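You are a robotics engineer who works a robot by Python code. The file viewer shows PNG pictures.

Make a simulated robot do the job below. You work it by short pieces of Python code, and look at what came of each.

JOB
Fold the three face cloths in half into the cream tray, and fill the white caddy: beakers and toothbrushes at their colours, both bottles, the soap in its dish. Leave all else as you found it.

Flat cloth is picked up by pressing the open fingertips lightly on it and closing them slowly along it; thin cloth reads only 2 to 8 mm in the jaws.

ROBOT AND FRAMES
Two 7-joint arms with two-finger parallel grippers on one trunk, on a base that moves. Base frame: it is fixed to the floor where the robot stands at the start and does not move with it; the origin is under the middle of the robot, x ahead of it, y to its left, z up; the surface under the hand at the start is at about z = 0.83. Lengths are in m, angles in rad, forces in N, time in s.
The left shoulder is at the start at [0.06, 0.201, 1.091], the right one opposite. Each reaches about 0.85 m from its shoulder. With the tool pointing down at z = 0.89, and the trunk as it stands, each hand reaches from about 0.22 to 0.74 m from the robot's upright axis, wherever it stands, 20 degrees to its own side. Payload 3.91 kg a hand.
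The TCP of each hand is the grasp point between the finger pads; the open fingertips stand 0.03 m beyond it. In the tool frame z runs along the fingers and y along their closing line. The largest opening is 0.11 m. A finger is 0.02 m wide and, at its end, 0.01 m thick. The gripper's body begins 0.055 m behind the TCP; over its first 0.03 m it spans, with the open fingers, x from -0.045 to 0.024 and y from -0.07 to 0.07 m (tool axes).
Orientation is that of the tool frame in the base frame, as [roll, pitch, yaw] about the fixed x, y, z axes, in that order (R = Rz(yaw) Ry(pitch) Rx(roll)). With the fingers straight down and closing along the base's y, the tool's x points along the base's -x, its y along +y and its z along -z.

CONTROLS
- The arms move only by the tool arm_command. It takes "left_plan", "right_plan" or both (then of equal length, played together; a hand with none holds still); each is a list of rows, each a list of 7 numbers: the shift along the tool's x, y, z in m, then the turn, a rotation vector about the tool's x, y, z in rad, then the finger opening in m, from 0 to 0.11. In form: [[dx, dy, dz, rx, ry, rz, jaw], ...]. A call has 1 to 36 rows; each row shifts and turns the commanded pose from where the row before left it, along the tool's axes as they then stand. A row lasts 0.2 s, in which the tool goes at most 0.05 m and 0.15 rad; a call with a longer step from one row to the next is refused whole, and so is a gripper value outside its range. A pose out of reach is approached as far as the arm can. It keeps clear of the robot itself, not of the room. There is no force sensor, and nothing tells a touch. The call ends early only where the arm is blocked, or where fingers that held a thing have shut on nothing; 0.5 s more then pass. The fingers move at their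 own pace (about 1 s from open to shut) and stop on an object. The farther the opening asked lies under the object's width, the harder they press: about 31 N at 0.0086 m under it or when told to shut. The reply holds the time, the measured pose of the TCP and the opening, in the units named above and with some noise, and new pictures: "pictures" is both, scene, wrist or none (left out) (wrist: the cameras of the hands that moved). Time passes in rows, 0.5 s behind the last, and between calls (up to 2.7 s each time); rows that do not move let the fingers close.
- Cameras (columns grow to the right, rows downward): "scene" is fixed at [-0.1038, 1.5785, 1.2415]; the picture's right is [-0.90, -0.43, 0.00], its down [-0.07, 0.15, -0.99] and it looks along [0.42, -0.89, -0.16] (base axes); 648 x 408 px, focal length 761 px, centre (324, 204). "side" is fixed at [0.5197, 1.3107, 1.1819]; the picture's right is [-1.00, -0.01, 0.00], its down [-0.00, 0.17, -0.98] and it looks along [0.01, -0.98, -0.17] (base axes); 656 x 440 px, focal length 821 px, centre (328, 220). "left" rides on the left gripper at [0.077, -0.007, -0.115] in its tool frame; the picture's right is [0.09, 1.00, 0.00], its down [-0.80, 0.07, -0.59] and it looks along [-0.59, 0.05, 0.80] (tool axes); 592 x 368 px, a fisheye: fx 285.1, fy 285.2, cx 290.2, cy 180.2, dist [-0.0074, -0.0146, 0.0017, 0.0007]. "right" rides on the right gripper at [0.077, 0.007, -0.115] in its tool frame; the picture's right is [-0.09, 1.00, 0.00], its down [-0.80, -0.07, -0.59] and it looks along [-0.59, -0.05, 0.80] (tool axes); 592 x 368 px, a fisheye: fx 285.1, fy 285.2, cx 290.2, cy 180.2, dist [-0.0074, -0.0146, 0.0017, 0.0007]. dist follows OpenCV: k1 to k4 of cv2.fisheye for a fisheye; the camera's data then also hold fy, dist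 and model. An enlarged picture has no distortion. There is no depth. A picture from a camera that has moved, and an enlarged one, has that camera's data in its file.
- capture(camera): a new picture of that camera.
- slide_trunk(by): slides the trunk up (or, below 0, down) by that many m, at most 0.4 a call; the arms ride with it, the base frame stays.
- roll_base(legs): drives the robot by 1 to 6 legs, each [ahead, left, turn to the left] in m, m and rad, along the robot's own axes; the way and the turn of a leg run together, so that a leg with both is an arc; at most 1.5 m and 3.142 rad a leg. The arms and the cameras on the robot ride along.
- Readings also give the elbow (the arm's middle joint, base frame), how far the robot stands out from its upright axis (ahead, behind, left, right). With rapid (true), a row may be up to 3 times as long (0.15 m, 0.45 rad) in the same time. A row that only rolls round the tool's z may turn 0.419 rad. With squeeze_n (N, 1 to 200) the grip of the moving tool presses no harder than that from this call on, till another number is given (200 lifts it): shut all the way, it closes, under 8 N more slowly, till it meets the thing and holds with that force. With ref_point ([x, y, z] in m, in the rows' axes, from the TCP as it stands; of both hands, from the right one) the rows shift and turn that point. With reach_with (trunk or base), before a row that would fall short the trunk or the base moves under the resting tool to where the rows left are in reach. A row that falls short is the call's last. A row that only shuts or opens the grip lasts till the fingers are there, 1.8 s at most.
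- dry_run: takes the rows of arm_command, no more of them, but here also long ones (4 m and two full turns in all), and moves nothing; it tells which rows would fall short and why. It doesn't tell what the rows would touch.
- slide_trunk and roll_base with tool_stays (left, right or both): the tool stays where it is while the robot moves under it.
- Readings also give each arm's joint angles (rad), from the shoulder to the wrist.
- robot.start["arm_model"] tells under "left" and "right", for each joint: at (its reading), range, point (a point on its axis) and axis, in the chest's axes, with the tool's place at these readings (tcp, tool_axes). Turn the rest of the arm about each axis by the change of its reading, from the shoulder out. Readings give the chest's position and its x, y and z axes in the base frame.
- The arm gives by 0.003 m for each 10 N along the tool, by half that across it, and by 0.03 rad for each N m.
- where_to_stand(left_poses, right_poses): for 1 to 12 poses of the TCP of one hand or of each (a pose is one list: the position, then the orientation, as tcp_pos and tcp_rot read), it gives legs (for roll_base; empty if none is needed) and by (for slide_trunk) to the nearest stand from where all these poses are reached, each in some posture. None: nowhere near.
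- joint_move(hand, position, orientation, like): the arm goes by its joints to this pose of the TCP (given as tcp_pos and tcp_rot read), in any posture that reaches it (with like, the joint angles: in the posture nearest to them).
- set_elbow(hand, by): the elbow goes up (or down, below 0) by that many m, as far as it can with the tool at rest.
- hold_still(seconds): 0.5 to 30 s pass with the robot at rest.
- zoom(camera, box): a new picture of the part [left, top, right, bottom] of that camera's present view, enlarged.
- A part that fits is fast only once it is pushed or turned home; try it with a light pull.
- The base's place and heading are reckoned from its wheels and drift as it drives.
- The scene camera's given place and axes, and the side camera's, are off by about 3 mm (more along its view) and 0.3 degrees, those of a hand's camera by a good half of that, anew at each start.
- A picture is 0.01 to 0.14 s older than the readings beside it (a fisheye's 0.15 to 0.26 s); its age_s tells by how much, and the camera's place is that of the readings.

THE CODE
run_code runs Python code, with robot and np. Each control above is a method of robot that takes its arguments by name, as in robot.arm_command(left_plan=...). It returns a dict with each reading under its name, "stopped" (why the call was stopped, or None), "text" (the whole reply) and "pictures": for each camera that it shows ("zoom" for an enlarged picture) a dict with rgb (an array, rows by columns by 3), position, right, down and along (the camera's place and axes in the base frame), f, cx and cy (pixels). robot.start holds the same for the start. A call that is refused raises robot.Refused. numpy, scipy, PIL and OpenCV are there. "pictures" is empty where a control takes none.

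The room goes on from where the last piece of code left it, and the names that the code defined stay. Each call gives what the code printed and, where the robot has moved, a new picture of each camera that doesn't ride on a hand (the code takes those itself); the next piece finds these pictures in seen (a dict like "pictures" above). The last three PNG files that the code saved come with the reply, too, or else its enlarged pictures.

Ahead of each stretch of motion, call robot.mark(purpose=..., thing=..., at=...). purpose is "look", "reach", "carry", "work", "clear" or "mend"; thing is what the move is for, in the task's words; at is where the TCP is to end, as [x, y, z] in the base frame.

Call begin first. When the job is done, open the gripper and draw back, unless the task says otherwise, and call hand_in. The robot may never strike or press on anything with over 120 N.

Request:
begin()

```text
The code runs in /workdir/runs/start0.
time: 0.0
left_tcp_pos: [0.3983, 0.3392, 1.0608]
left_tcp_rot: [-3.142, 0.0, -3.14]
left_grip_width: 0.1101
left_joint angles: [0.145, 0.166, -0.061, 1.805, -0.372, 1.124, -0.051]
left_elbow: [0.115, 0.323, 1.402]
right_tcp_pos: [0.4455, 0.0051, 1.0404]
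right_tcp_rot: [3.142, 0.0, 3.141]
right_grip_width: 0.1101
right_joint angles: [-0.66, 0.67, -0.129, 1.562, -0.241, 1.112, 0.679]
right_elbow: [0.226, -0.172, 1.384]
trunk travel left (down, up): [-0.535, 0.055]
robot x, y, heading: [0.0007, -0.0035, -0.002]
stands out: [0.5, 0.29, 0.41, 0.3]
chest position: [0.0018, 0.0009, 1.091]
chest axes: [[1.0, 0.0, -0.0017], [0.0, 1.0, -0.0008], [0.0017, 0.0008, 1.0]]
at 0 s; pictures: scene, side
```

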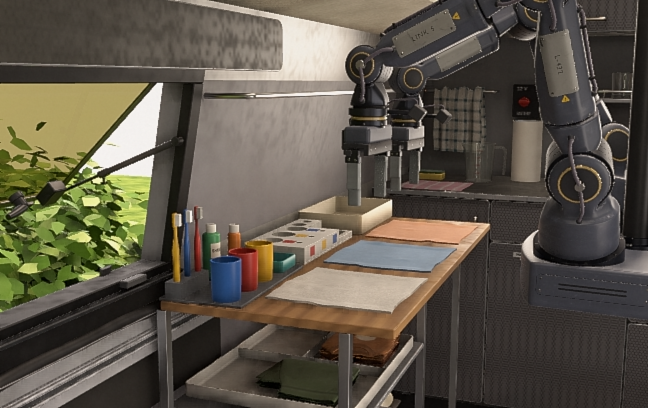

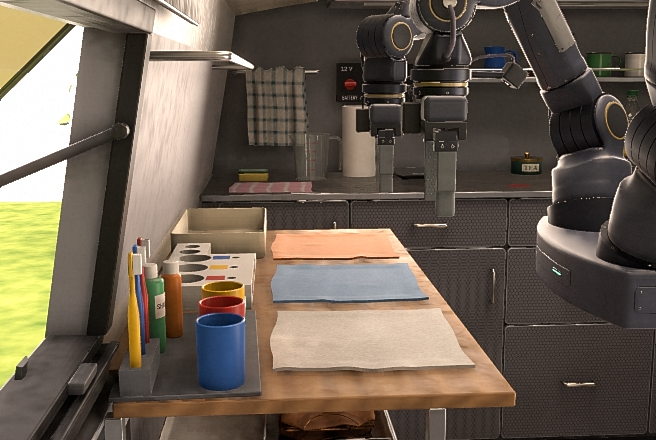

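```python
from PIL import Image
import cv2, json
print(robot.start.keys())
print(robot.start['arm_model'])
def save(p,name,s=1):
    im=Image.fromarray(np.asarray(p['rgb']).astype('uint8'))
    if s!=1: im=im.resize((int(im.width*s),int(im.height*s)),Image.LANCZOS)
    im.save(name)
L0=robot.capture(camera='left')['pictures']['left']
R0=robot.capture(camera='right')['pictures']['right']
print({k:v for k,v in L0.items() if k!='rgb'})
print({k:v for k,v in R0.items() if k!='rgb'})
save(L0,'l.png',2);save(R0,'r.png',2)
```

```text
dict_keys(['stopped', 'text', 'time', 'left_tcp_pos', 'left_tcp_rot', 'left_grip_width', 'left_joint angles', 'left_elbow', 'right_tcp_pos', 'right_tcp_rot', 'right_grip_width', 'right_joint angles', 'right_elbow', 'trunk travel left (down, up)', 'robot x, y, heading', 'stands out', 'chest position', 'chest axes', 'pictures', 'arm_model'])
{'left': {'at': [0.14573, 0.16581, -0.06109, 1.80484, -0.37088, 1.12364, -0.05079], 'range': [[-2.25147, 2.25147], [-1.46608, 2.05949], [-2.56563, 2.56563], [0.03491, 2.6529], [-2.86234, 2.86234], [-2.00713, 2.00713], [-3.00197, 3.00197]], 'point': [[0.0584, 0.1454, -0.1507], [0.0582, 0.2005, 0.0005], [0.0746, 0.237, 0.0937], [0.1128, 0.3222, 0.3111], [0.2029, 0.3269, 0.2682], [0.3942, 0.337, 0.177], [0.3944, 0.3371, 0.107]], 'axis': [[-0.0016, 0.3421, 0.9397], [-0.1446, 0.9297, -0.3387], [-0.1618, -0.3599, -0.9189], [-0.204, 0.9232, -0.3257], [-0.9017, -0.0476, 0.4298], [-0.0519, 0.9987, 0.0017], [-0.0028, -0.0018, 1.0]], 'slides': [False, False, False, False, False, False, False], 'tcp': [0.3947, 0.3374, -0.028], 'tool_axes': [[-1.0, -0.0012, -0.0028], [-0.0012, 1.0, 0.0018], [0.0028, 0.0018, -1.0]]}, 'right': {'at': [-0.65956, 0.66951, -0.12985, 1.5619, -0.24173, 1.11195, 0.67893], 'range': [[-2.25147, 2.25147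], [-1.46608, 2.05949], [-2.56563, 2.56563], [0.03491, 2.6529], [-2.86234, 2.86234], [-2.00713, 2.00713], [-3.00197, 3.00197]], 'point': [[0.0584, -0.147, -0.151], [0.0582, -0.2023, 0.0002], [0.1077, -0.1934, 0.0882], [0.2234, -0.1727, 0.2935], [0.2932, -0.1164, 0.2495], [0.4415, 0.0031, 0.1561], [0.4417, 0.0032, 0.0861]], 'axis': [[0.0016, 0.3437, -0.9391], [-0.6133, 0.7421, 0.2706], [0.4889, 0.0876, 0.8679], [-0.5277, 0.8219, 0.2143], [0.699, 0.5636, -0.4403], [-0.6279, 0.7783, -0.0006], [0.0026, 0.0013, -1.0]], 'slides': [False, False, False, False, False, False, False], 'tcp': [0.442, 0.0034, -0.0489], 'tool_axes': [[-1.0, 0.0, -0.0026], [0.0, 1.0, 0.0013], [0.0026, 0.0013, -1.0]]}}
{'position': array([0.3218, 0.3323, 1.1754]), 'right': array([-0.0884,  0.9961,  0.0012]), 'down': array([0.802 , 0.0704, 0.5932]), 'along': array([ 0.5908,  0.0534, -0.8051]), 'f': 285.1, 'cx': 290.2, 'cy': 180.2, 'fy': 285.2, 'dist': array([-0.0074, -0.0146,  0.0017,  0.0007]), 'model': 'fisheye', 'age_s': 0.227}
{'position': array([0.3688, 0.0126, 1.1548]), 'right': array([8.88e-02, 9.96e-01, 5.00e-04]), 'down': array([ 0.8022, -0.0717,  0.5928]), 'along': array([ 0.5905, -0.0522, -0.8054]), 'f': 285.1, 'cx': 290.2, 'cy': 180.2, 'fy': 285.2, 'dist': array([-0.0074, -0.0146,  0.0017,  0.0007]), 'model': 'fisheye', 'age_s': 0.207}
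at 0 s; pictures: l.png, r.png
```

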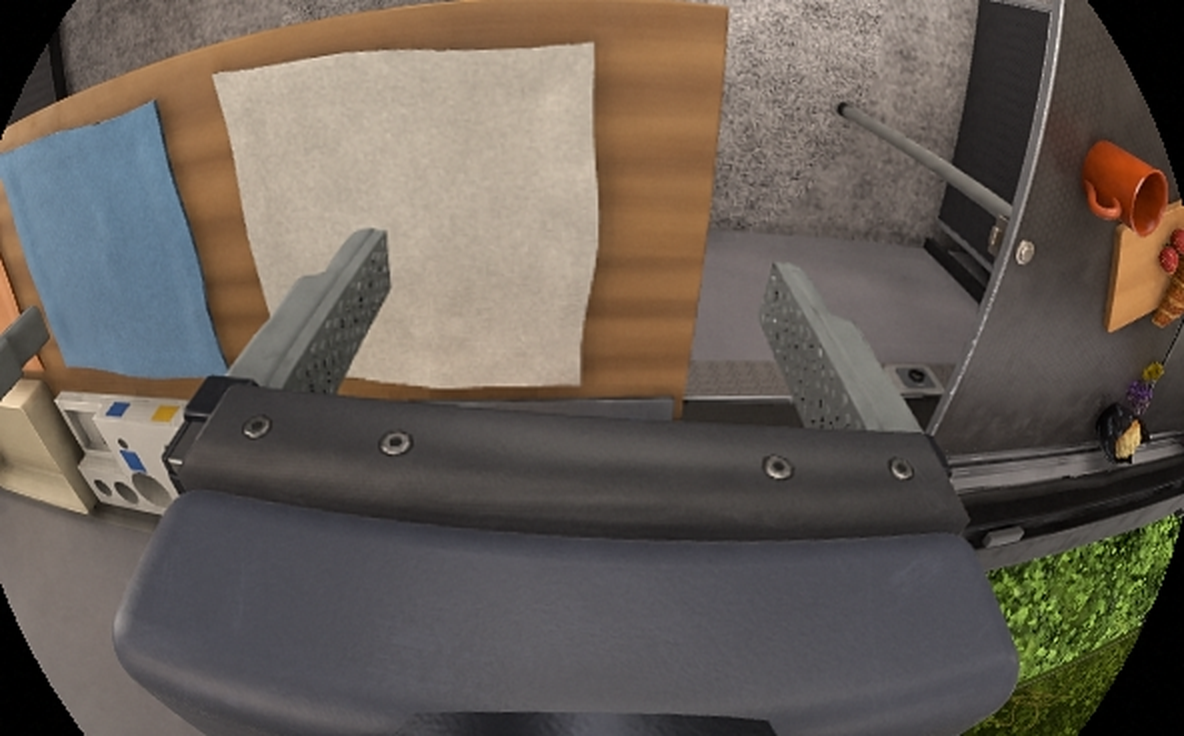

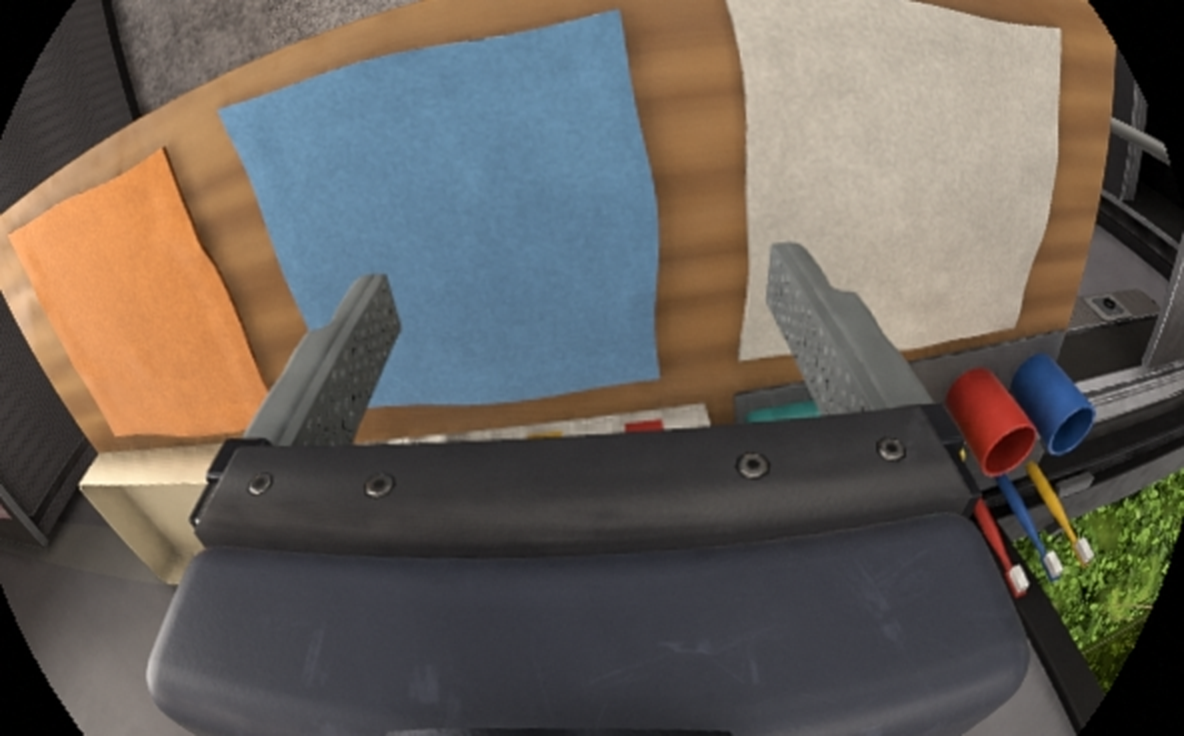

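```python
S0=robot.start['pictures']['scene'];D0=robot.start['pictures']['side']
print({k:v for k,v in S0.items() if k!='rgb'})
print({k:v for k,v in D0.items() if k!='rgb'})
def zoom(cam,box,name=None):
    r=robot.zoom(camera=cam,box=box)
    p=r['pictures']['zoom']
    if name: save(p,name)
    return p
Z1=zoom('scene',[155,190,305,315],'z1.png')
Z2=zoom('scene',[255,185,405,280],'z2.png')
Z3=zoom('side',[100,195,300,410],'z3.png')
for z in (Z1,Z2,Z3): print(z['rgb'].shape,{k:v for k,v in z.items() if k!='rgb'})
```

```text
{'position': array([-0.1038,  1.5785,  1.2415]), 'right': array([-0.9042, -0.4271,  0.    ]), 'down': array([-0.0698,  0.1478, -0.9865]), 'along': array([ 0.4214, -0.892 , -0.1635]), 'f': 761.3, 'cx': 324.0, 'cy': 204.0, 'age_s': 0.083}
{'position': array([0.5197, 1.3107, 1.1819]), 'right': array([-0.9999, -0.0145,  0.    ]), 'down': array([-0.0025,  0.1725, -0.985 ]), 'along': array([ 0.0143, -0.9849, -0.1725]), 'f': 821.1, 'cx': 328.0, 'cy': 220.0, 'age_s': 0.061}
(408, 648, 3) {'position': array([-0.1038,  1.5785,  1.2415]), 'right': array([-0.9042, -0.4271,  0.    ]), 'down': array([-0.0698,  0.1478, -0.9865]), 'along': array([ 0.4214, -0.892 , -0.1635]), 'f': 2485.0, 'cx': 630.8, 'cy': 45.7, 'age_s': 0.083}
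(408, 648, 3) {'position': array([-0.1038,  1.5785,  1.2415]), 'right': array([-0.9042, -0.4271,  0.    ]), 'down': array([-0.0698,  0.1478, -0.9865]), 'along': array([ 0.4214, -0.892 , -0.1635]), 'f': 3269.7, 'cx': 298.2, 'cy': 81.6, 'age_s': 0.083}
(440, 656, 3) {'position': array([0.5197, 1.3107, 1.1819]), 'right': array([-0.9999, -0.0145,  0.    ]), 'down': array([-0.0025,  0.1725, -0.985 ]), 'along': array([ 0.0143, -0.9849, -0.1725]), 'f': 1680.3, 'cx': 590.0, 'cy': 51.2, 'age_s': 0.061}
at 0 s; pictures: z1.png, z2.png, z3.png
```

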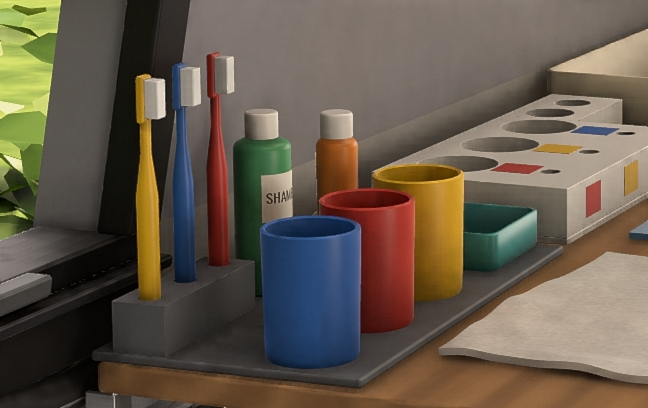

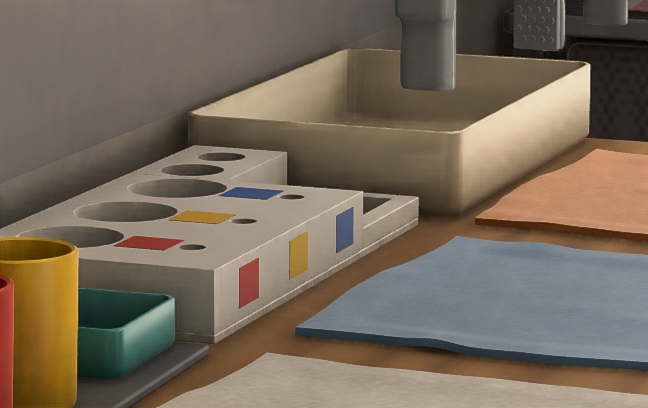

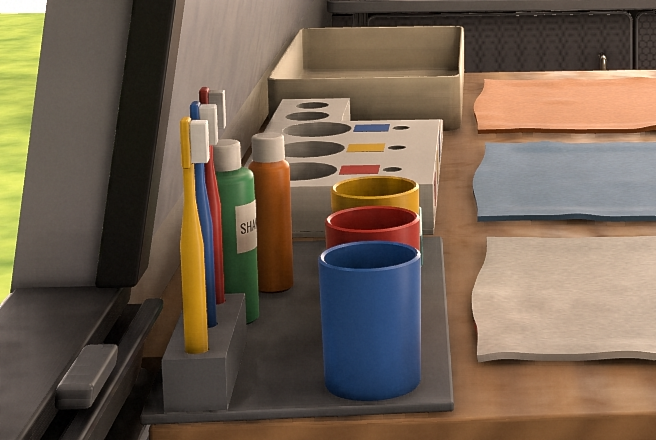

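```python
Z4=zoom('scene',[200,215,308,290],'z1.png')
Z5=zoom('side',[150,230,270,310],'z2.png')
Z6=zoom('left',[0,150,150,280],'z3.png')
for z in (Z4,Z5,Z6): print(z['rgb'].shape,{k:v for k,v in z.items() if k!='rgb'})
```

```text
(408, 648, 3) {'position': array([-0.1038,  1.5785,  1.2415]), 'right': array([-0.9042, -0.4271,  0.    ]), 'down': array([-0.0698,  0.1478, -0.9865]), 'along': array([ 0.4214, -0.892 , -0.1635]), 'f': 4141.7, 'cx': 704.8, 'cy': -59.8, 'age_s': 0.083}
(440, 656, 3) {'position': array([0.5197, 1.3107, 1.1819]), 'right': array([-0.9999, -0.0145,  0.    ]), 'down': array([-0.0025,  0.1725, -0.985 ]), 'along': array([ 0.0143, -0.9849, -0.1725]), 'f': 4488.4, 'cx': 973.1, 'cy': -53.3, 'age_s': 0.061}
(592, 592, 3) {'position': array([0.3218, 0.3323, 1.1754]), 'right': array([-0.0884,  0.9961,  0.0012]), 'down': array([0.802 , 0.0704, 0.5932]), 'along': array([ 0.5908,  0.0534, -0.8051]), 'f': 440.9, 'cx': 829.8, 'cy': 192.6, 'age_s': 0.227}
at 0 s; pictures: z1.png, z2.png, z3.png
```

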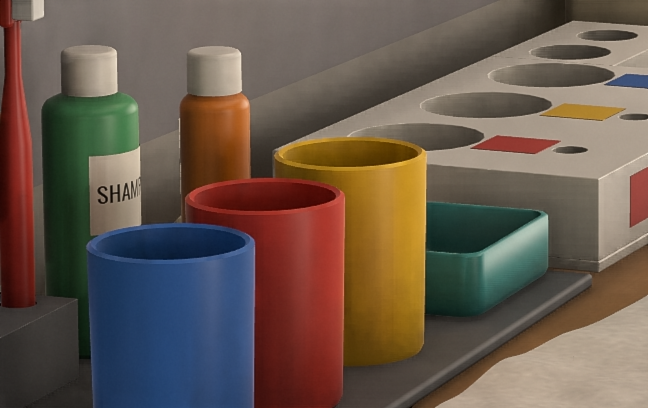

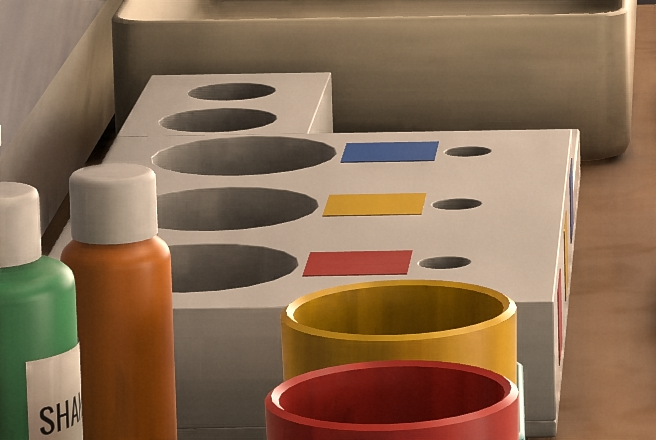

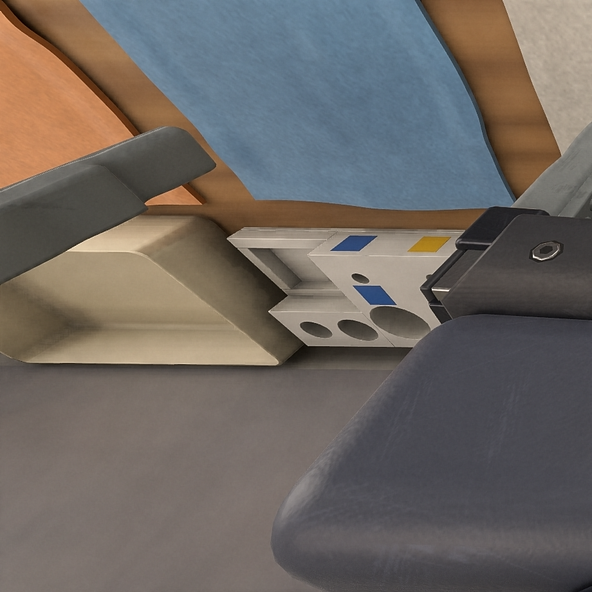

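```python
from scipy.spatial.transform import Rotation as Rot
def ray(p,u,v):
    if p.get('model')=='fisheye':
        K=np.array([[p['f'],0,p['cx']],[0,p['fy'],p['cy']],[0,0,1.]])
        x=(u-p['cx'])/p['f'];y=(v-p['cy'])/p['fy'];td=np.hypot(x,y);t=td;k=p['dist']
        for _ in range(20):
            f=t*(1+k[0]*t**2+k[1]*t**4+k[2]*t**6+k[3]*t**8)-td
            df=1+3*k[0]*t**2+5*k[1]*t**4+7*k[2]*t**6+9*k[3]*t**8
            t-=f/df
        c=np.array([np.sin(t)*x/max(td,1e-9),np.sin(t)*y/max(td,1e-9),np.cos(t)])
    else:
        c=np.array([(u-p['cx'])/p['f'],(v-p['cy'])/p.get('fy',p['f']),1.])
    d=c[0]*np.array(p['right'])+c[1]*np.array(p['down'])+c[2]*np.array(p['along'])
    return np.array(p['position'],float),d/np.linalg.norm(d)
def onz(p,u,v,z):
    o,d=ray(p,u,v);return o+d*(z-o[2])/d[2]
def proj(p,P):
    P=np.atleast_2d(np.array(P,float));q=P-np.array(p['position'])
    x=q@np.array(p['right']);y=q@np.array(p['down']);z=q@np.array(p['along'])
    if p.get('model')=='fisheye':
        r=np.hypot(x,y);t=np.arctan2(r,z);k=p['dist']
        td=t*(1+k[0]*t**2+k[1]*t**4+k[2]*t**6+k[3]*t**8)
        out=np.stack([p['cx']+p['f']*td*x/np.maximum(r,1e-9),p['cy']+p['fy']*td*y/np.maximum(r,1e-9)],1)
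    else:
        out=np.stack([p['cx']+p['f']*x/z,p['cy']+p.get('fy',p['f'])*y/z],1)
    return out if len(out)>1 else out[0]
def tri(*obs):
    A=np.zeros((3,3));b=np.zeros(3);rs=[]
    for p,u,v in obs:
        o,d=ray(p,u,v);M=np.eye(3)-np.outer(d,d);A+=M;b+=M@o;rs.append((o,M))
    P=np.linalg.solve(A,b)
    return P.round(4),[round(float(np.linalg.norm(M@(P-o))),4) for o,M in rs]
np.set_printoptions(precision=4,suppress=True)
print('white corners (L0,R0)')
print(tri((L0,594/2,43/2),(R0,1060/2,29/2),(D0,475,364)))
print(tri((L0,580/2,385/2),(R0,1018/2,325/2),(D0,273,367)))
print('blue',tri((L0,155/2,101/2),(R0,619/2,10/2),(D0,428,297)))
print(tri((L0,227/2,376/2),(R0,659/2,377/2),(D0,273,301)))
z=0.833
for n,pts in dict(white=[(L0,594,43),(L0,580,385),(L0,214,74),(R0,740,360),(R0,1060,29),(R0,1018,325)],blue=[(R0,619,10),(R0,659,377),(R0,220,109),(L0,68,366),(L0,155,101)],orange=[(R0,164,148),(R0,10,235),(R0,115,436)]).items():
    print(n,[onz(p,u/2,v/2,z) for p,u,v in pts])
print('orange D0',[onz(D0,u,v,z) for u,v in [(273,258),(399,255),(272,234),(380,232)]])
print('table',onz(L0,727/2,8/2,0.83),onz(D0,515,391,0.83),onz(D0,113,403,0.83),onz(D0,390,229,.83))
print('caddy')
for n,a,b in [('redbrush',(194,247),(443,262)),('yelbrush',(243,221),(456,204)),('bluebrush',(292,196),(467,151)),('blue well',(177,188),(243,155)),('yel well',(126,211),(226,208)),('b1',(192,169),(218,119)),('b2',(221,156),(231,91)),('corner',(214,268),(553,302)),('corner2',(362,191),(579,129)),('corner3',(287,152),(331,72)),('c4',(192,145),(151,74))]:
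    print(n,tri((Z2,*a),(Z5,*b)))
print('beakers')
for n,a,b in [('blue',(311,228),(370,255)),('red',(367,199),(373,218)),('yel',(418,174),(375,187)),('green cap',(261,112),(228,142)),('orange cap',(336,112),(268,135)),('ybrush top',(143,74),(186,118)),('bbrush top',(179,64),(195,101)),('rbrush top',(213,53),(204,87)),('ybrush bot',(149,297),(196,350)),('bbrush bot',(185,280),(208,324)),('rbrush bot',(218,264),(215,302))]:
    print(n,tri((Z1,*a),(Z3,*b)))
print('tray')
for a,b in [((458,131),(462,75)),((190,112),(270,80)),((588,62),(464,27)),((347,48),(302,28))]:
    print(tri((Z2,*a),(Z3,*b)))
```

```text
white corners (L0,R0)
(array([0.3508, 0.3434, 0.8333]), [0.0037, 0.002, 0.002])
(array([0.5986, 0.3589, 0.834 ]), [0.0031, 0.0026, 0.0018])
blue (array([0.3751, 0.0325, 0.8323]), [0.0034, 0.0008, 0.0027])
(array([0.6241, 0.0447, 0.8299]), [0.0044, 0.0033, 0.002])
white [array([0.3472, 0.3428, 0.833 ]), array([0.5965, 0.3568, 0.833 ]), array([0.3594, 0.0921, 0.833 ]), array([0.6146, 0.1062, 0.833 ]), array([0.3525, 0.3451, 0.833 ]), array([0.6007, 0.3639, 0.833 ])]
blue [array([0.3759, 0.0328, 0.833 ]), array([0.6246, 0.0469, 0.833 ]), array([ 0.3877, -0.2179,  0.833 ]), array([ 0.6291, -0.1966,  0.833 ]), array([0.3716, 0.0337, 0.833 ])]
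orange [array([ 0.3999, -0.2756,  0.833 ]), array([ 0.4131, -0.5241,  0.833 ]), array([ 0.6608, -0.5175,  0.833 ])]
orange D0 [array([ 0.6495, -0.2507,  0.833 ]), array([ 0.4021, -0.2815,  0.833 ]), array([ 0.6717, -0.4974,  0.833 ]), array([ 0.4281, -0.5249,  0.833 ])]
table [0.3143 0.4177 0.83  ] [0.3203 0.4233 0.83  ] [0.7671 0.4645 0.83  ] [ 0.4022 -0.5786  0.83  ]
caddy
redbrush (array([0.6955, 0.02  , 0.8601]), [0.0005, 0.0005])
yelbrush (array([ 0.7007, -0.0513,  0.8608]), [0.0007, 0.0007])
bluebrush (array([ 0.7072, -0.1297,  0.8604]), [0.0006, 0.0006])
blue well (array([ 0.7798, -0.1226,  0.8603]), [0.0006, 0.0006])
yel well (array([ 0.7709, -0.0418,  0.8619]), [0.0003, 0.0003])
b1 (array([ 0.7979, -0.1776,  0.8606]), [0.0005, 0.0005])
b2 (array([ 0.802 , -0.2256,  0.8603]), [0.0006, 0.0006])
corner (array([0.6573, 0.0716, 0.862 ]), [0.0001, 0.0001])
corner2 (array([ 0.6726, -0.1536,  0.8623]), [0.0009, 0.0009])
corner3 (array([ 0.7722, -0.2593,  0.8599]), [0.001, 0.001])
c4 (array([ 0.8348, -0.2497,  0.861 ]), [0.0009, 0.0009])
beakers
blue (array([0.6572, 0.398 , 0.9047]), [0.0002, 0.0002])
red (array([0.6664, 0.3212, 0.9049]), [0.0002, 0.0002])
yel (array([0.6762, 0.2432, 0.904 ]), [0.0002, 0.0002])
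green cap (array([0.7599, 0.2933, 0.9457]), [0.0001, 0.0001])
orange cap (array([0.75  , 0.2214, 0.9339]), [0.0, 0.0])
ybrush top (array([0.7506, 0.4266, 0.9909]), [0.001, 0.001])
bbrush top (array([0.7565, 0.3831, 0.9904]), [0.0001, 0.0001])
rbrush top (array([0.7616, 0.3409, 0.9901]), [0.0001, 0.0001])
ybrush bot (array([0.75  , 0.4287, 0.8599]), [0.0005, 0.0005])
bbrush bot (array([0.7529, 0.3886, 0.8606]), [0.0001, 0.0001])
rbrush bot (array([0.759 , 0.3456, 0.8596]), [0.0002, 0.0002])
tray
(array([ 0.667 , -0.2877,  0.8771]), [0.0011, 0.0011])
(array([ 0.8524, -0.2811,  0.8746]), [0.0006, 0.0006])
(array([ 0.6917, -0.5884,  0.8758]), [0.0012, 0.0012])
(array([ 0.8762, -0.5799,  0.8753]), [0.0016, 0.0016])
at 0 s; pictures: none, as the robot has not moved
```

```python
Za=zoom('scene',[160,0,480,204],'z1.png')
Zb=zoom('side',[60,0,388,220],'z2.png')
Zc=zoom('side',[260,220,520,400],'z3.png')
```

```text
at 0 s; pictures: z1.png, z2.png, z3.png
```

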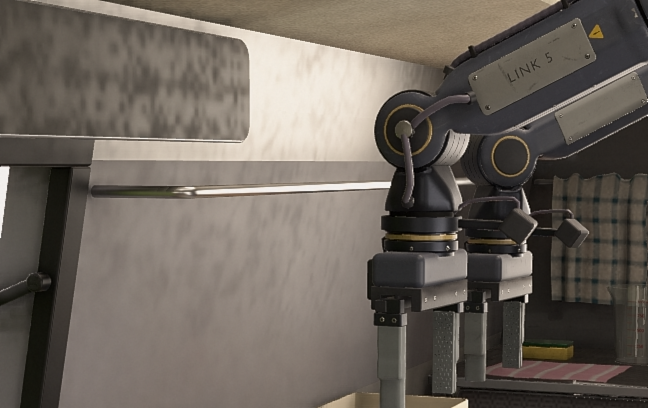

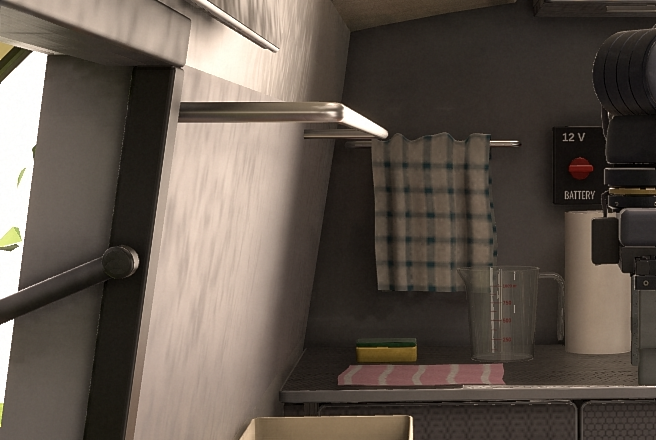

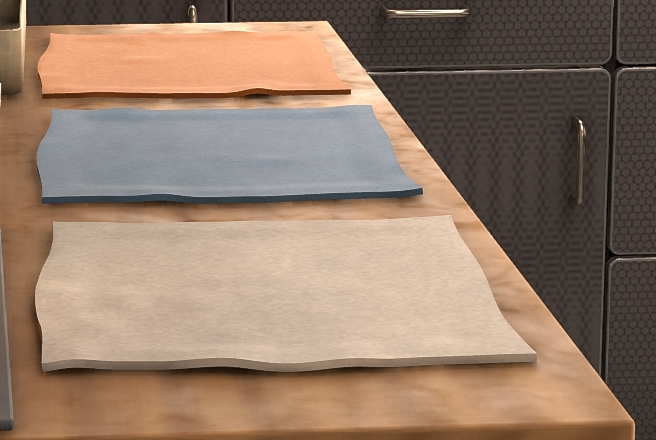

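```python
print('rail corner',tri((Za,190,191),(Zb,338,111)))
print('rail root',tri((Za,93,190),(Zb,180,112)))
print('pelmet corner',tri((Za,93,163),(Zb,184,66)), tri((Za,94,141),(Zb,189,22)))
print('strut knob',tri((Za,38,281),(Zb,120,262)))
print('sponge',tri((Za,549,348),(Zb,386,347)))
print('towel corner',tri((Za,553,301),(Zb,377,290)))
def ony(p,u,v,y):
    o,d=ray(p,u,v);return o+d*(y-o[1])/d[1]
def onx(p,u,v,x):
    o,d=ray(p,u,v);return o+d*(x-o[0])/d[0]
print('rail far', onz(Zb,385,134,1.187), [ony(Zb,385,134,y) for y in (-0.4,-0.6,-0.8)])
print('counter front', tri((S0,490,199),(D0,350,200)),tri((S0,515,219),(D0,430,226)))
print('window frame', [ony(Zb,u,v,0.17) for u,v in [(184,70),(135,430)]],[ony(Za,u,v,0.17) for u,v in [(93,165),(58,400)]])
print(robot.where_to_stand(left_poses=[[0.48,0.30,0.86,3.142,0,3.142]],right_poses=[[0.48,0.15,0.86,3.142,0,3.142]])['text'])
Zd=zoom('scene',[380,150,648,408],'z1.png')
Ze=zoom('right',[440,130,592,330],'z2.png')
Zf=zoom('right',[330,150,480,260],'z3.png')
```

```text
rail corner (array([0.6551, 0.2933, 1.2073]), [0.0005, 0.0005])
rail root (array([0.7441, 0.3268, 1.207 ]), [0.0016, 0.0016])
pelmet corner (array([0.7395, 0.3323, 1.233 ]), [0.0015, 0.0015]) (array([0.7341, 0.3382, 1.2557]), [0.0004, 0.0004])
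strut knob (array([0.7664, 0.39  , 1.1227]), [0.0013, 0.0013])
sponge (array([ 0.8052, -1.3722,  0.8623]), [0.0044, 0.0044])
towel corner (array([ 0.8293, -1.4704,  0.948 ]), [0.0042, 0.0042])
rail far [0.5689 0.842  1.187 ] [array([ 0.6994, -0.4   ,  1.2005]), array([ 0.7204, -0.6   ,  1.2027]), array([ 0.7415, -0.8   ,  1.2049])]
counter front (array([ 0.4902, -1.0284,  0.8286]), [0.0022, 0.0022]) (array([ 0.3111, -0.5604,  0.8447]), [0.004, 0.004])
window frame [array([0.7759, 0.17  , 1.2372]), array([0.8198, 0.17  , 0.9886])] [array([0.8497, 0.17  , 1.2314]), array([0.9052, 0.17  , 0.9682])]
legs: [[0.075, 0.0, 0.0]]
by: 0.0
at 0 s; pictures: scene, side, z1.png, z2.png, z3.png
```

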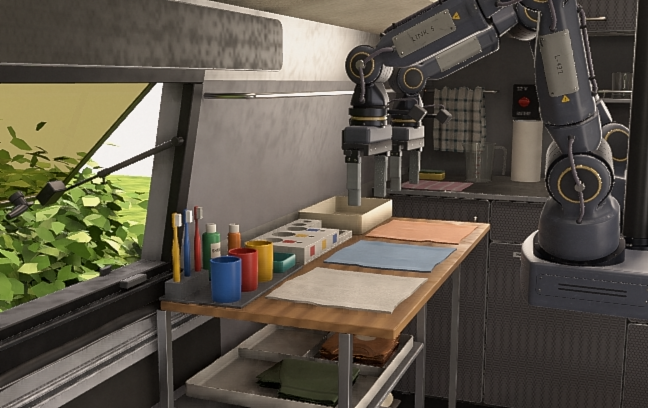

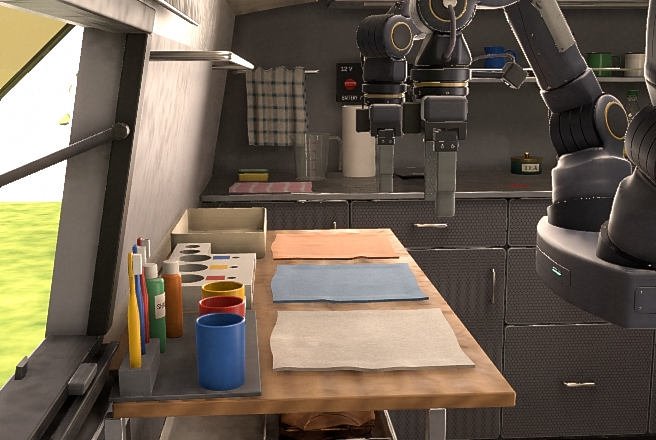

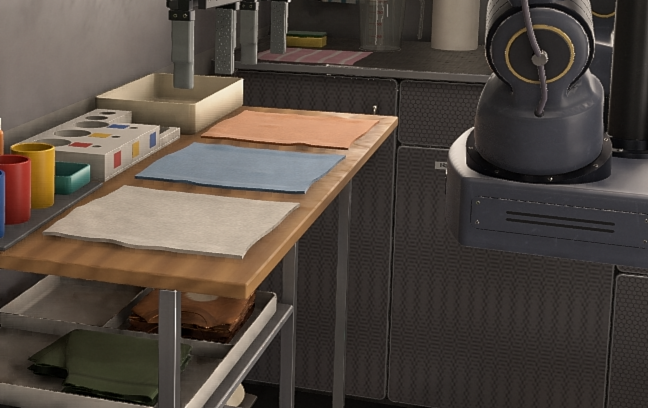

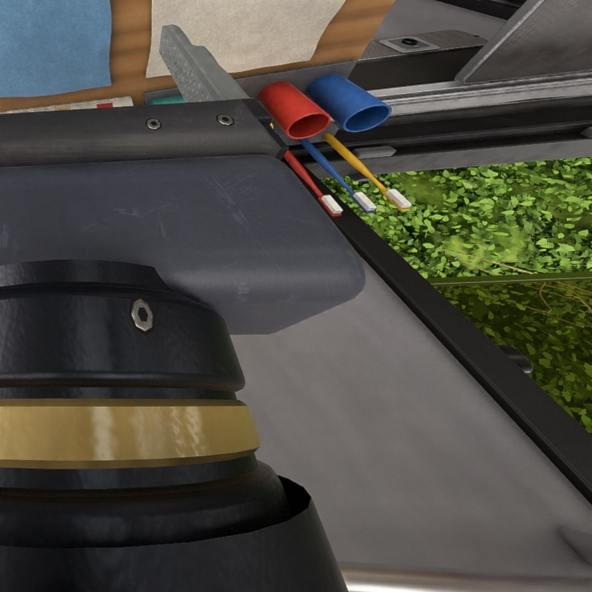

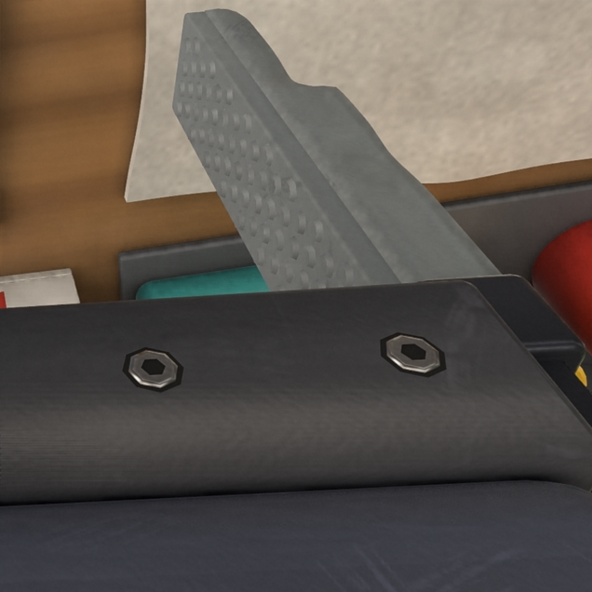

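```python
TH=np.radians(4.7)
def mkT(th):
    return np.array([[np.cos(th),-np.sin(th),0],[np.sin(th),np.cos(th),0],[0,0,1]])
RT=mkT(TH)
def T(P): return np.array(P)@RT      # base->table
def B(P): return RT@np.array(P,float)   # table->base
def onv(p,a,b,v):
    o,d=ray(p,a,b);o=T(o);d=T(d);return o+d*(v-o[1])/d[1]
def onu(p,a,b,u):
    o,d=ray(p,a,b);o=T(o);d=T(d);return o+d*(u-o[0])/d[0]
print('counter edge',T(onz(Zb,281,391,0.83)),T(onz(Zb,305,345,0.83)))
print('counter front',T(onz(Zb,281,391,0.83)),T(onz(Zb,640,387,0.83)))
print('wall end',onv(Zb,350,30,-1.58),onv(Zb,304,345,-1.58),onv(Zb,335,130,-1.58))
print('rail',T([0.6551,0.2933,1.2073]),T(onz(Zb,385,134,1.2073)),onu(Zb,385,134,0.677))
for v in (-0.6,-0.8,-1.0): print(v,onv(Zb,385,134,v),onv(Zb,304,133,v))
print('table near edge',[T(onz(Zc,a,b,0.83)) for a,b in [(326,22),(634,426)]],[T(onz(Zd,a,b,0.83)) for a,b in [(397,117),(246,284)]])
print('table edge R0',[T(onz(R0,a/2,b/2,0.83)) for a,b in [(0,213),(135,121),(300,42),(410,2)]])
print('table edge L0',[T(onz(L0,a/2,b/2,0.83)) for a,b in [(10,126),(200,48),(400,6),(726,8),(682,415)]])
Zg=zoom('side',[140,20,280,100],'z1.png')
Zh=zoom('scene',[190,60,300,130],'z2.png')
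Zi=zoom('side',[160,190,280,270],'z3.png')
```

```text
counter edge [ 0.8421 -1.1913  0.83  ] [ 0.8484 -1.7894  0.83  ]
counter front [ 0.8421 -1.1913  0.83  ] [ 0.3002 -1.1973  0.83  ]
wall end [ 0.7455 -1.58    1.384 ] [ 0.8349 -1.58    0.8541] [ 0.7739 -1.58    1.2193]
rail [0.6769 0.2386 1.2073] [ 0.6785 -1.083   1.2073] [ 0.677  -1.0166  1.2066]
-0.6 [ 0.6676 -0.6     1.2021] [ 0.7569 -0.6     1.2031]
-0.8 [ 0.6721 -0.8     1.2042] [ 0.7711 -0.8     1.2054]
-1.0 [ 0.6766 -1.      1.2064] [ 0.7852 -1.      1.2076]
table near edge [array([ 0.3552, -0.6097,  0.83  ]), array([0.3566, 0.4053, 0.83  ])] [array([ 0.3347, -0.582 ,  0.83  ]), array([0.3432, 0.4079, 0.83  ])]
table edge R0 [array([ 0.3433, -0.5633,  0.83  ]), array([ 0.3469, -0.3291,  0.83  ]), array([ 0.3485, -0.1804,  0.83  ]), array([ 0.3475, -0.1088,  0.83  ])]
table edge L0 [array([ 0.3445, -0.2058,  0.83  ]), array([0.3446, 0.051 , 0.83  ]), array([0.3449, 0.1994, 0.83  ]), array([0.3475, 0.3899, 0.83  ]), array([0.6577, 0.3908, 0.83  ])]
at 0 s; pictures: z1.png, z2.png, z3.png
```

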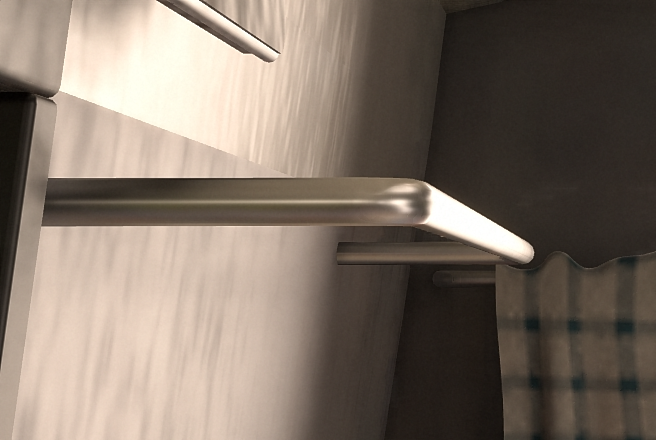

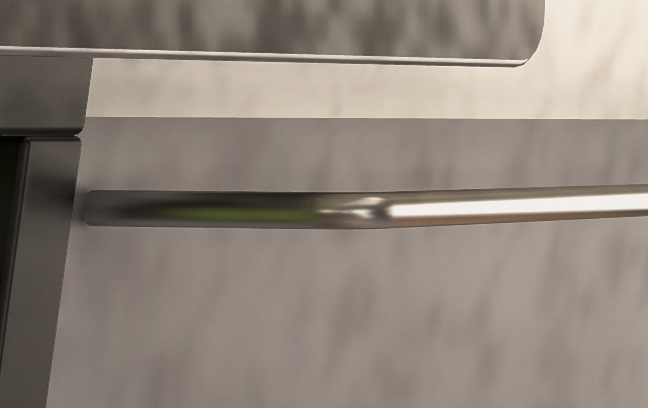

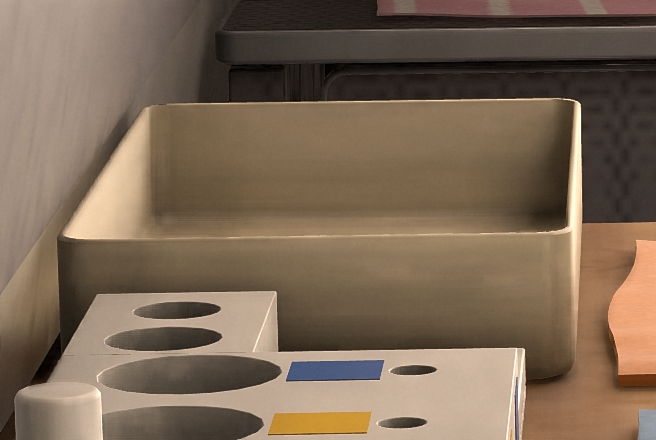

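```python
def ortho(p,z,ur,vr,res=0.001,grid=0.05):
    us=np.arange(ur[1],ur[0],-res);vs=np.arange(vr[1],vr[0],-res)
    U,V=np.meshgrid(us,vs,indexing='ij')
    P=np.stack([U.ravel(),V.ravel(),np.full(U.size,z)],1)@RT.T
    q=proj(p,P).astype('float32')-0.5
    im=cv2.remap(np.asarray(p['rgb']).astype('uint8'),q[:,0].reshape(U.shape),q[:,1].reshape(U.shape),cv2.INTER_CUBIC)
    raw=im.copy()
    if grid:
        for u in np.arange(np.ceil(ur[0]/grid)*grid,ur[1],grid):
            r=int(round((ur[1]-u)/res));cv2.line(im,(0,r),(im.shape[1],r),(0,255,0),1);cv2.putText(im,'%.2f'%u,(2,r-2),0,0.4,(255,0,0),1)
        for v in np.arange(np.ceil(vr[0]/grid)*grid,vr[1],grid):
            c=int(round((vr[1]-v)/res));cv2.line(im,(c,0),(c,im.shape[0]),(0,255,0),1);cv2.putText(im,'%.2f'%v,(c+2,12),0,0.4,(255,0,0),1)
    return im,raw
a,_=ortho(L0,0.833,(0.32,0.70),(-0.62,0.42));b,_=ortho(R0,0.833,(0.32,0.70),(-0.62,0.42));c,_=ortho(Zc,0.833,(0.32,0.70),(-0.62,0.42))
Image.fromarray(np.vstack([a,b,c])).save('o.png')
print(onv(Zh,88,207,0.236))
print('tray')
for nm,a,b in [('NL',(458,131),(572,228)),('FL',(190,112),(60,238)),('NR',(588,62),(578,99)),('FR',(347,48),(150,104))]:
    P,e=tri((Z2,*a),(Zi,*b));print(nm,T(P),e)
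```

```text
[0.7848 0.236  1.2068]
tray
NL [ 0.6429 -0.3466  0.8762] [0.0013, 0.0013]
FL [ 0.8283 -0.3547  0.8745] [0.0002, 0.0002]
NR [ 0.6428 -0.6493  0.8752] [0.0016, 0.0016]
FR [ 0.8253 -0.6483  0.8753] [0.0014, 0.0014]
at 0 s; pictures: o.png
```

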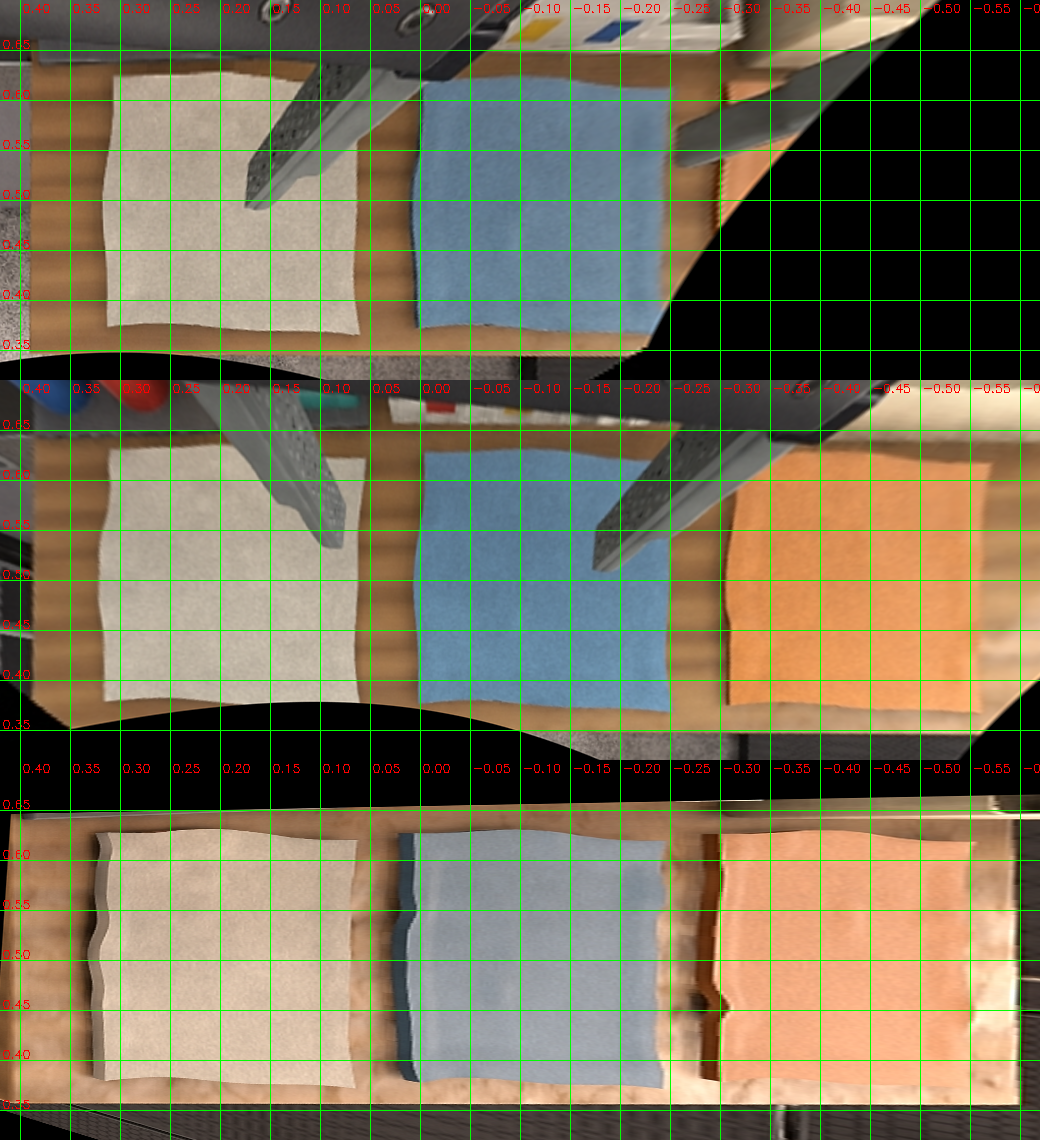

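```python
from scipy.interpolate import PchipInterpolator
ST=dict(robot.start)
def upd(r):
    global ST
    for k,v in r.items():
        if k not in('pictures','text','stopped'): ST[k]=v
    return r
# correction true(table frame) = CR @ T(odom) + CT
CR=np.eye(3);CT=np.zeros(3)
def toT(P): return CR@T(P)+CT
def toB(P): return B(CR.T@(np.array(P,float)-CT))
def pose(h):
    return toT(ST[h+'_tcp_pos']), CR@RT.T@Rot.from_euler('xyz',ST[h+'_tcp_rot']).as_matrix()
RD=np.diag([-1.,1,-1])
def Rz(a): return Rot.from_euler('z',a,degrees=True).as_matrix()
def Ry(a): return Rot.from_euler('y',a,degrees=True).as_matrix()
def Rx(a): return Rot.from_euler('x',a,degrees=True).as_matrix()
def ori(spin=0,tilt=0,az=0): return Rz(az)@Ry(-tilt)@Rz(spin)@RD
def sample(h,wps,start=None,jaw0=None):
    # wps: (pos,R,jaw,nrows)
    p0,R0_=start if start is not None else pose(h)
    j0=JAW[h] if jaw0 is None else jaw0
    t=[0];P=[p0];Rs=[R0_];J=[j0]
    for p,R,j,n in wps:
        t.append(t[-1]+n);P.append(np.array(P[-1] if p is None else p,float));Rs.append(Rs[-1] if R is None else R);J.append(J[-1] if j is None else j)
    t=np.array(t,float);P=np.array(P);ts=np.arange(1,int(t[-1])+1)
    Pi=PchipInterpolator(t,P)(ts) if len(t)>2 else np.array([P[0]+(P[1]-P[0])*s/t[-1] for s in ts])
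    Ji=np.interp(ts,t,J);Ri=[]
    for s in ts:
        k=min(np.searchsorted(t,s)-1,len(t)-2);f=(s-t[k])/(t[k+1]-t[k])
        rv=Rot.from_matrix(Rs[k].T@Rs[k+1]).as_rotvec()
        Ri.append(Rs[k]@Rot.from_rotvec(rv*f).as_matrix())
    return (p0,R0_),list(zip(Pi,Ri,Ji))
def torows(st,sm):
    p,R=st;rows=[]
    for q,Q,j in sm:
        rows.append([*(R.T@(q-p)),*Rot.from_matrix(R.T@Q).as_rotvec(),float(np.clip(j,0,0.11))]);p,R=q,Q
    return [[float(x) for x in r] for r in rows]
JAW={'left':0.11,'right':0.11}
def status(hs=('left','right')):
    for h in hs:
        p,R=pose(h)
        print(h,p,'z',R[:,2].round(3),'y',R[:,1].round(3),'grip',ST[h+'_grip_width'],'q',ST[h+'_joint angles'],'elbow',toT(ST[h+'_elbow']).round(3))
    print('base',ST['robot x, y, heading'],'chest',ST['chest position'],'t',ST['time'])
def plan(left=None,right=None):
    kw={}
    for h,w in(('left',left),('right',right)):
        if w is not None:
            kw[h+'_plan']=torows(*sample(h,w));a=np.array(kw[h+'_plan'])
            m=np.linalg.norm(a[:,:3],axis=1).max();r=np.linalg.norm(a[:,3:6],axis=1).max()
            if m>0.05 or r>0.15: print('STEP',h,m,r)
    return kw
def dry(left=None,right=None):
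    r=robot.dry_run(**plan(left,right));print(r['text']);return r
def go(left=None,right=None,quiet=False,**k):
    kw=plan(left,right);r=upd(robot.arm_command(**kw,**k))
    for h in('left','right'):
        if h+'_plan' in kw: JAW[h]=kw[h+'_plan'][-1][6]
    if r['stopped']: print('STOPPED',r['stopped'],r['text'])
    if not quiet: status([h for h in('left','right') if h+'_plan' in kw])
    return r
def mark(purpose,thing,at): robot.mark(purpose=purpose,thing=thing,at=[float(x) for x in toB(at)])
def cap(c):
    p=robot.capture(camera=c)['pictures'][c];return p
status()
vc=0.188
wl=[([0.50,vc+0.08,0.96],ori(-75),0.06,10),([0.503,vc+0.08,0.885],ori(-90),0.05,4)]
wr=[([0.50,vc-0.08,0.96],ori(75),0.06,10),([0.499,vc-0.08,0.885],ori(90),0.05,4)]
dry(wl,wr)
```

```text
left [0.4248 0.3054 1.0608] z [ 0.  0. -1.] y [0.08  0.997 0.   ] grip 0.1101 q [0.145, 0.166, -0.061, 1.805, -0.372, 1.124, -0.051] elbow [0.141 0.312 1.402]
right [ 0.4444 -0.0314  1.0404] z [-0. -0. -1.] y [ 0.083  0.997 -0.   ] grip 0.1101 q [-0.66, 0.67, -0.129, 1.562, -0.241, 1.112, 0.679] elbow [ 0.211 -0.19   1.384]
base [0.0007, -0.0035, -0.002] chest [0.0018, 0.0009, 1.091] t 0.0
every row is in reach
at 0 s; pictures: scene, side
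```

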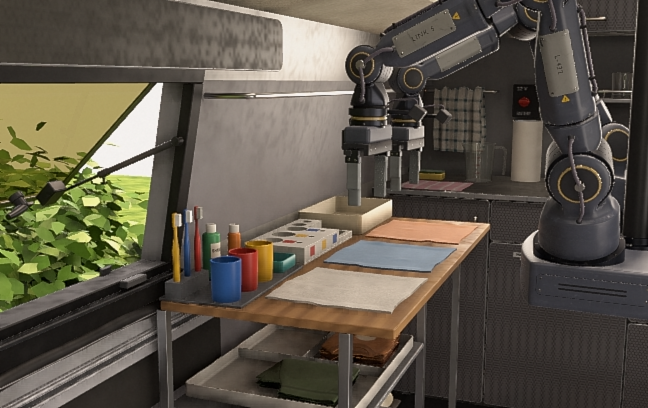

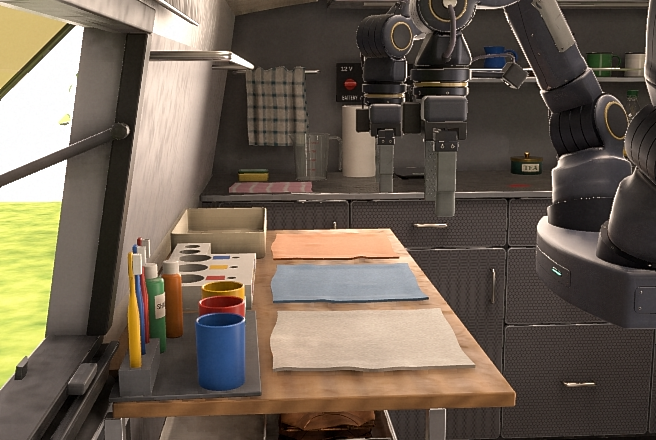

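```python
def tip2tcp(tip,R): return np.array(tip,float)-0.03*R[:,2]
def shifted(wps,bu,bv):
    out=[]
    for p,R,j,n in wps:
        out.append((T(np.array(p)-[bu,bv,0]),RT.T@R,j,n))
    return out
def laypath(h,vc):
    s=1 if h=='left' else -1
    W=[]
    for u,z,a,n in [(0.55,1.02,20,12),(0.70,1.0,50,5),(0.795,0.965,55,4),(0.77,0.92,45,3),(0.72,0.87,25,4),(0.685,0.845,12,3)]:
        R=ori(-90*s,a);W.append((tip2tcp([u,vc+0.08*s,z],R),R,0.11,n))
    return W
for bu,bv in [(0.0,-0.42),(0.03,-0.42),(0.03,-0.5)]:
    print(bu,bv);dry(shifted(laypath('left',-0.5),bu,bv),shifted(laypath('right',-0.5),bu,bv))
```

```text
0.0 -0.42
every row is in reach
0.03 -0.42
every row is in reach
0.03 -0.5
every row is in reach
at 0 s; pictures: scene, side
```

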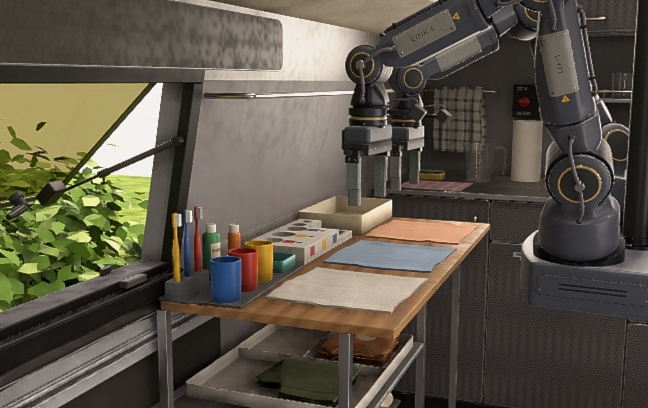

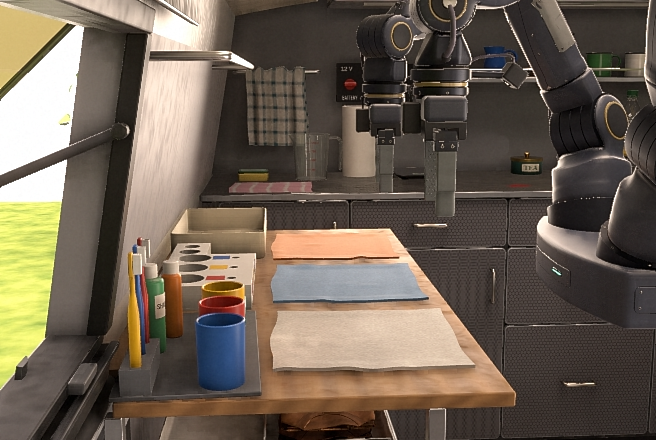

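```python
from PIL import ImageDraw
def fingerpts(h,w=None):
    p,R=pose(h);w=ST[h+'_grip_width'] if w is None else w
    out=[]
    for s in(1,-1):
        out.append([p+R@np.array([x,s*(w/2+t),0.03]) for x,t in[(-.01,0),(.01,0),(.01,.01),(-.01,.01)]])
    return out
def PT(p,Pt):
    # project true table-frame points for a fixed camera picture
    return proj(p,np.atleast_2d(Pt)@RT.T)
def overlay(p,polys,name,s=2,col=(0,255,0),pts=()):
    im=Image.fromarray(np.asarray(p['rgb']).astype('uint8'));im=im.resize((int(im.width*s),int(im.height*s)),Image.BICUBIC);d=ImageDraw.Draw(im)
    for pl in polys:
        q=PT(p,np.array(pl))*s;d.line([tuple(x) for x in q]+[tuple(q[0])],fill=col,width=1)
    for P in pts:
        q=PT(p,P)*s;d.line([q[0]-5,q[1],q[0]+5,q[1]],fill=col);d.line([q[0],q[1]-5,q[0],q[1]+5],fill=col)
    im.save(name)
A1=zoom('side',[365,160,475,230]);A2=zoom('scene',[330,160,438,228])
fp=fingerpts('left')+fingerpts('right')
overlay(A1,fp,'z1.png');overlay(A2,fp,'z2.png')
```

```text
at 0 s; pictures: z1.png, z2.png
```

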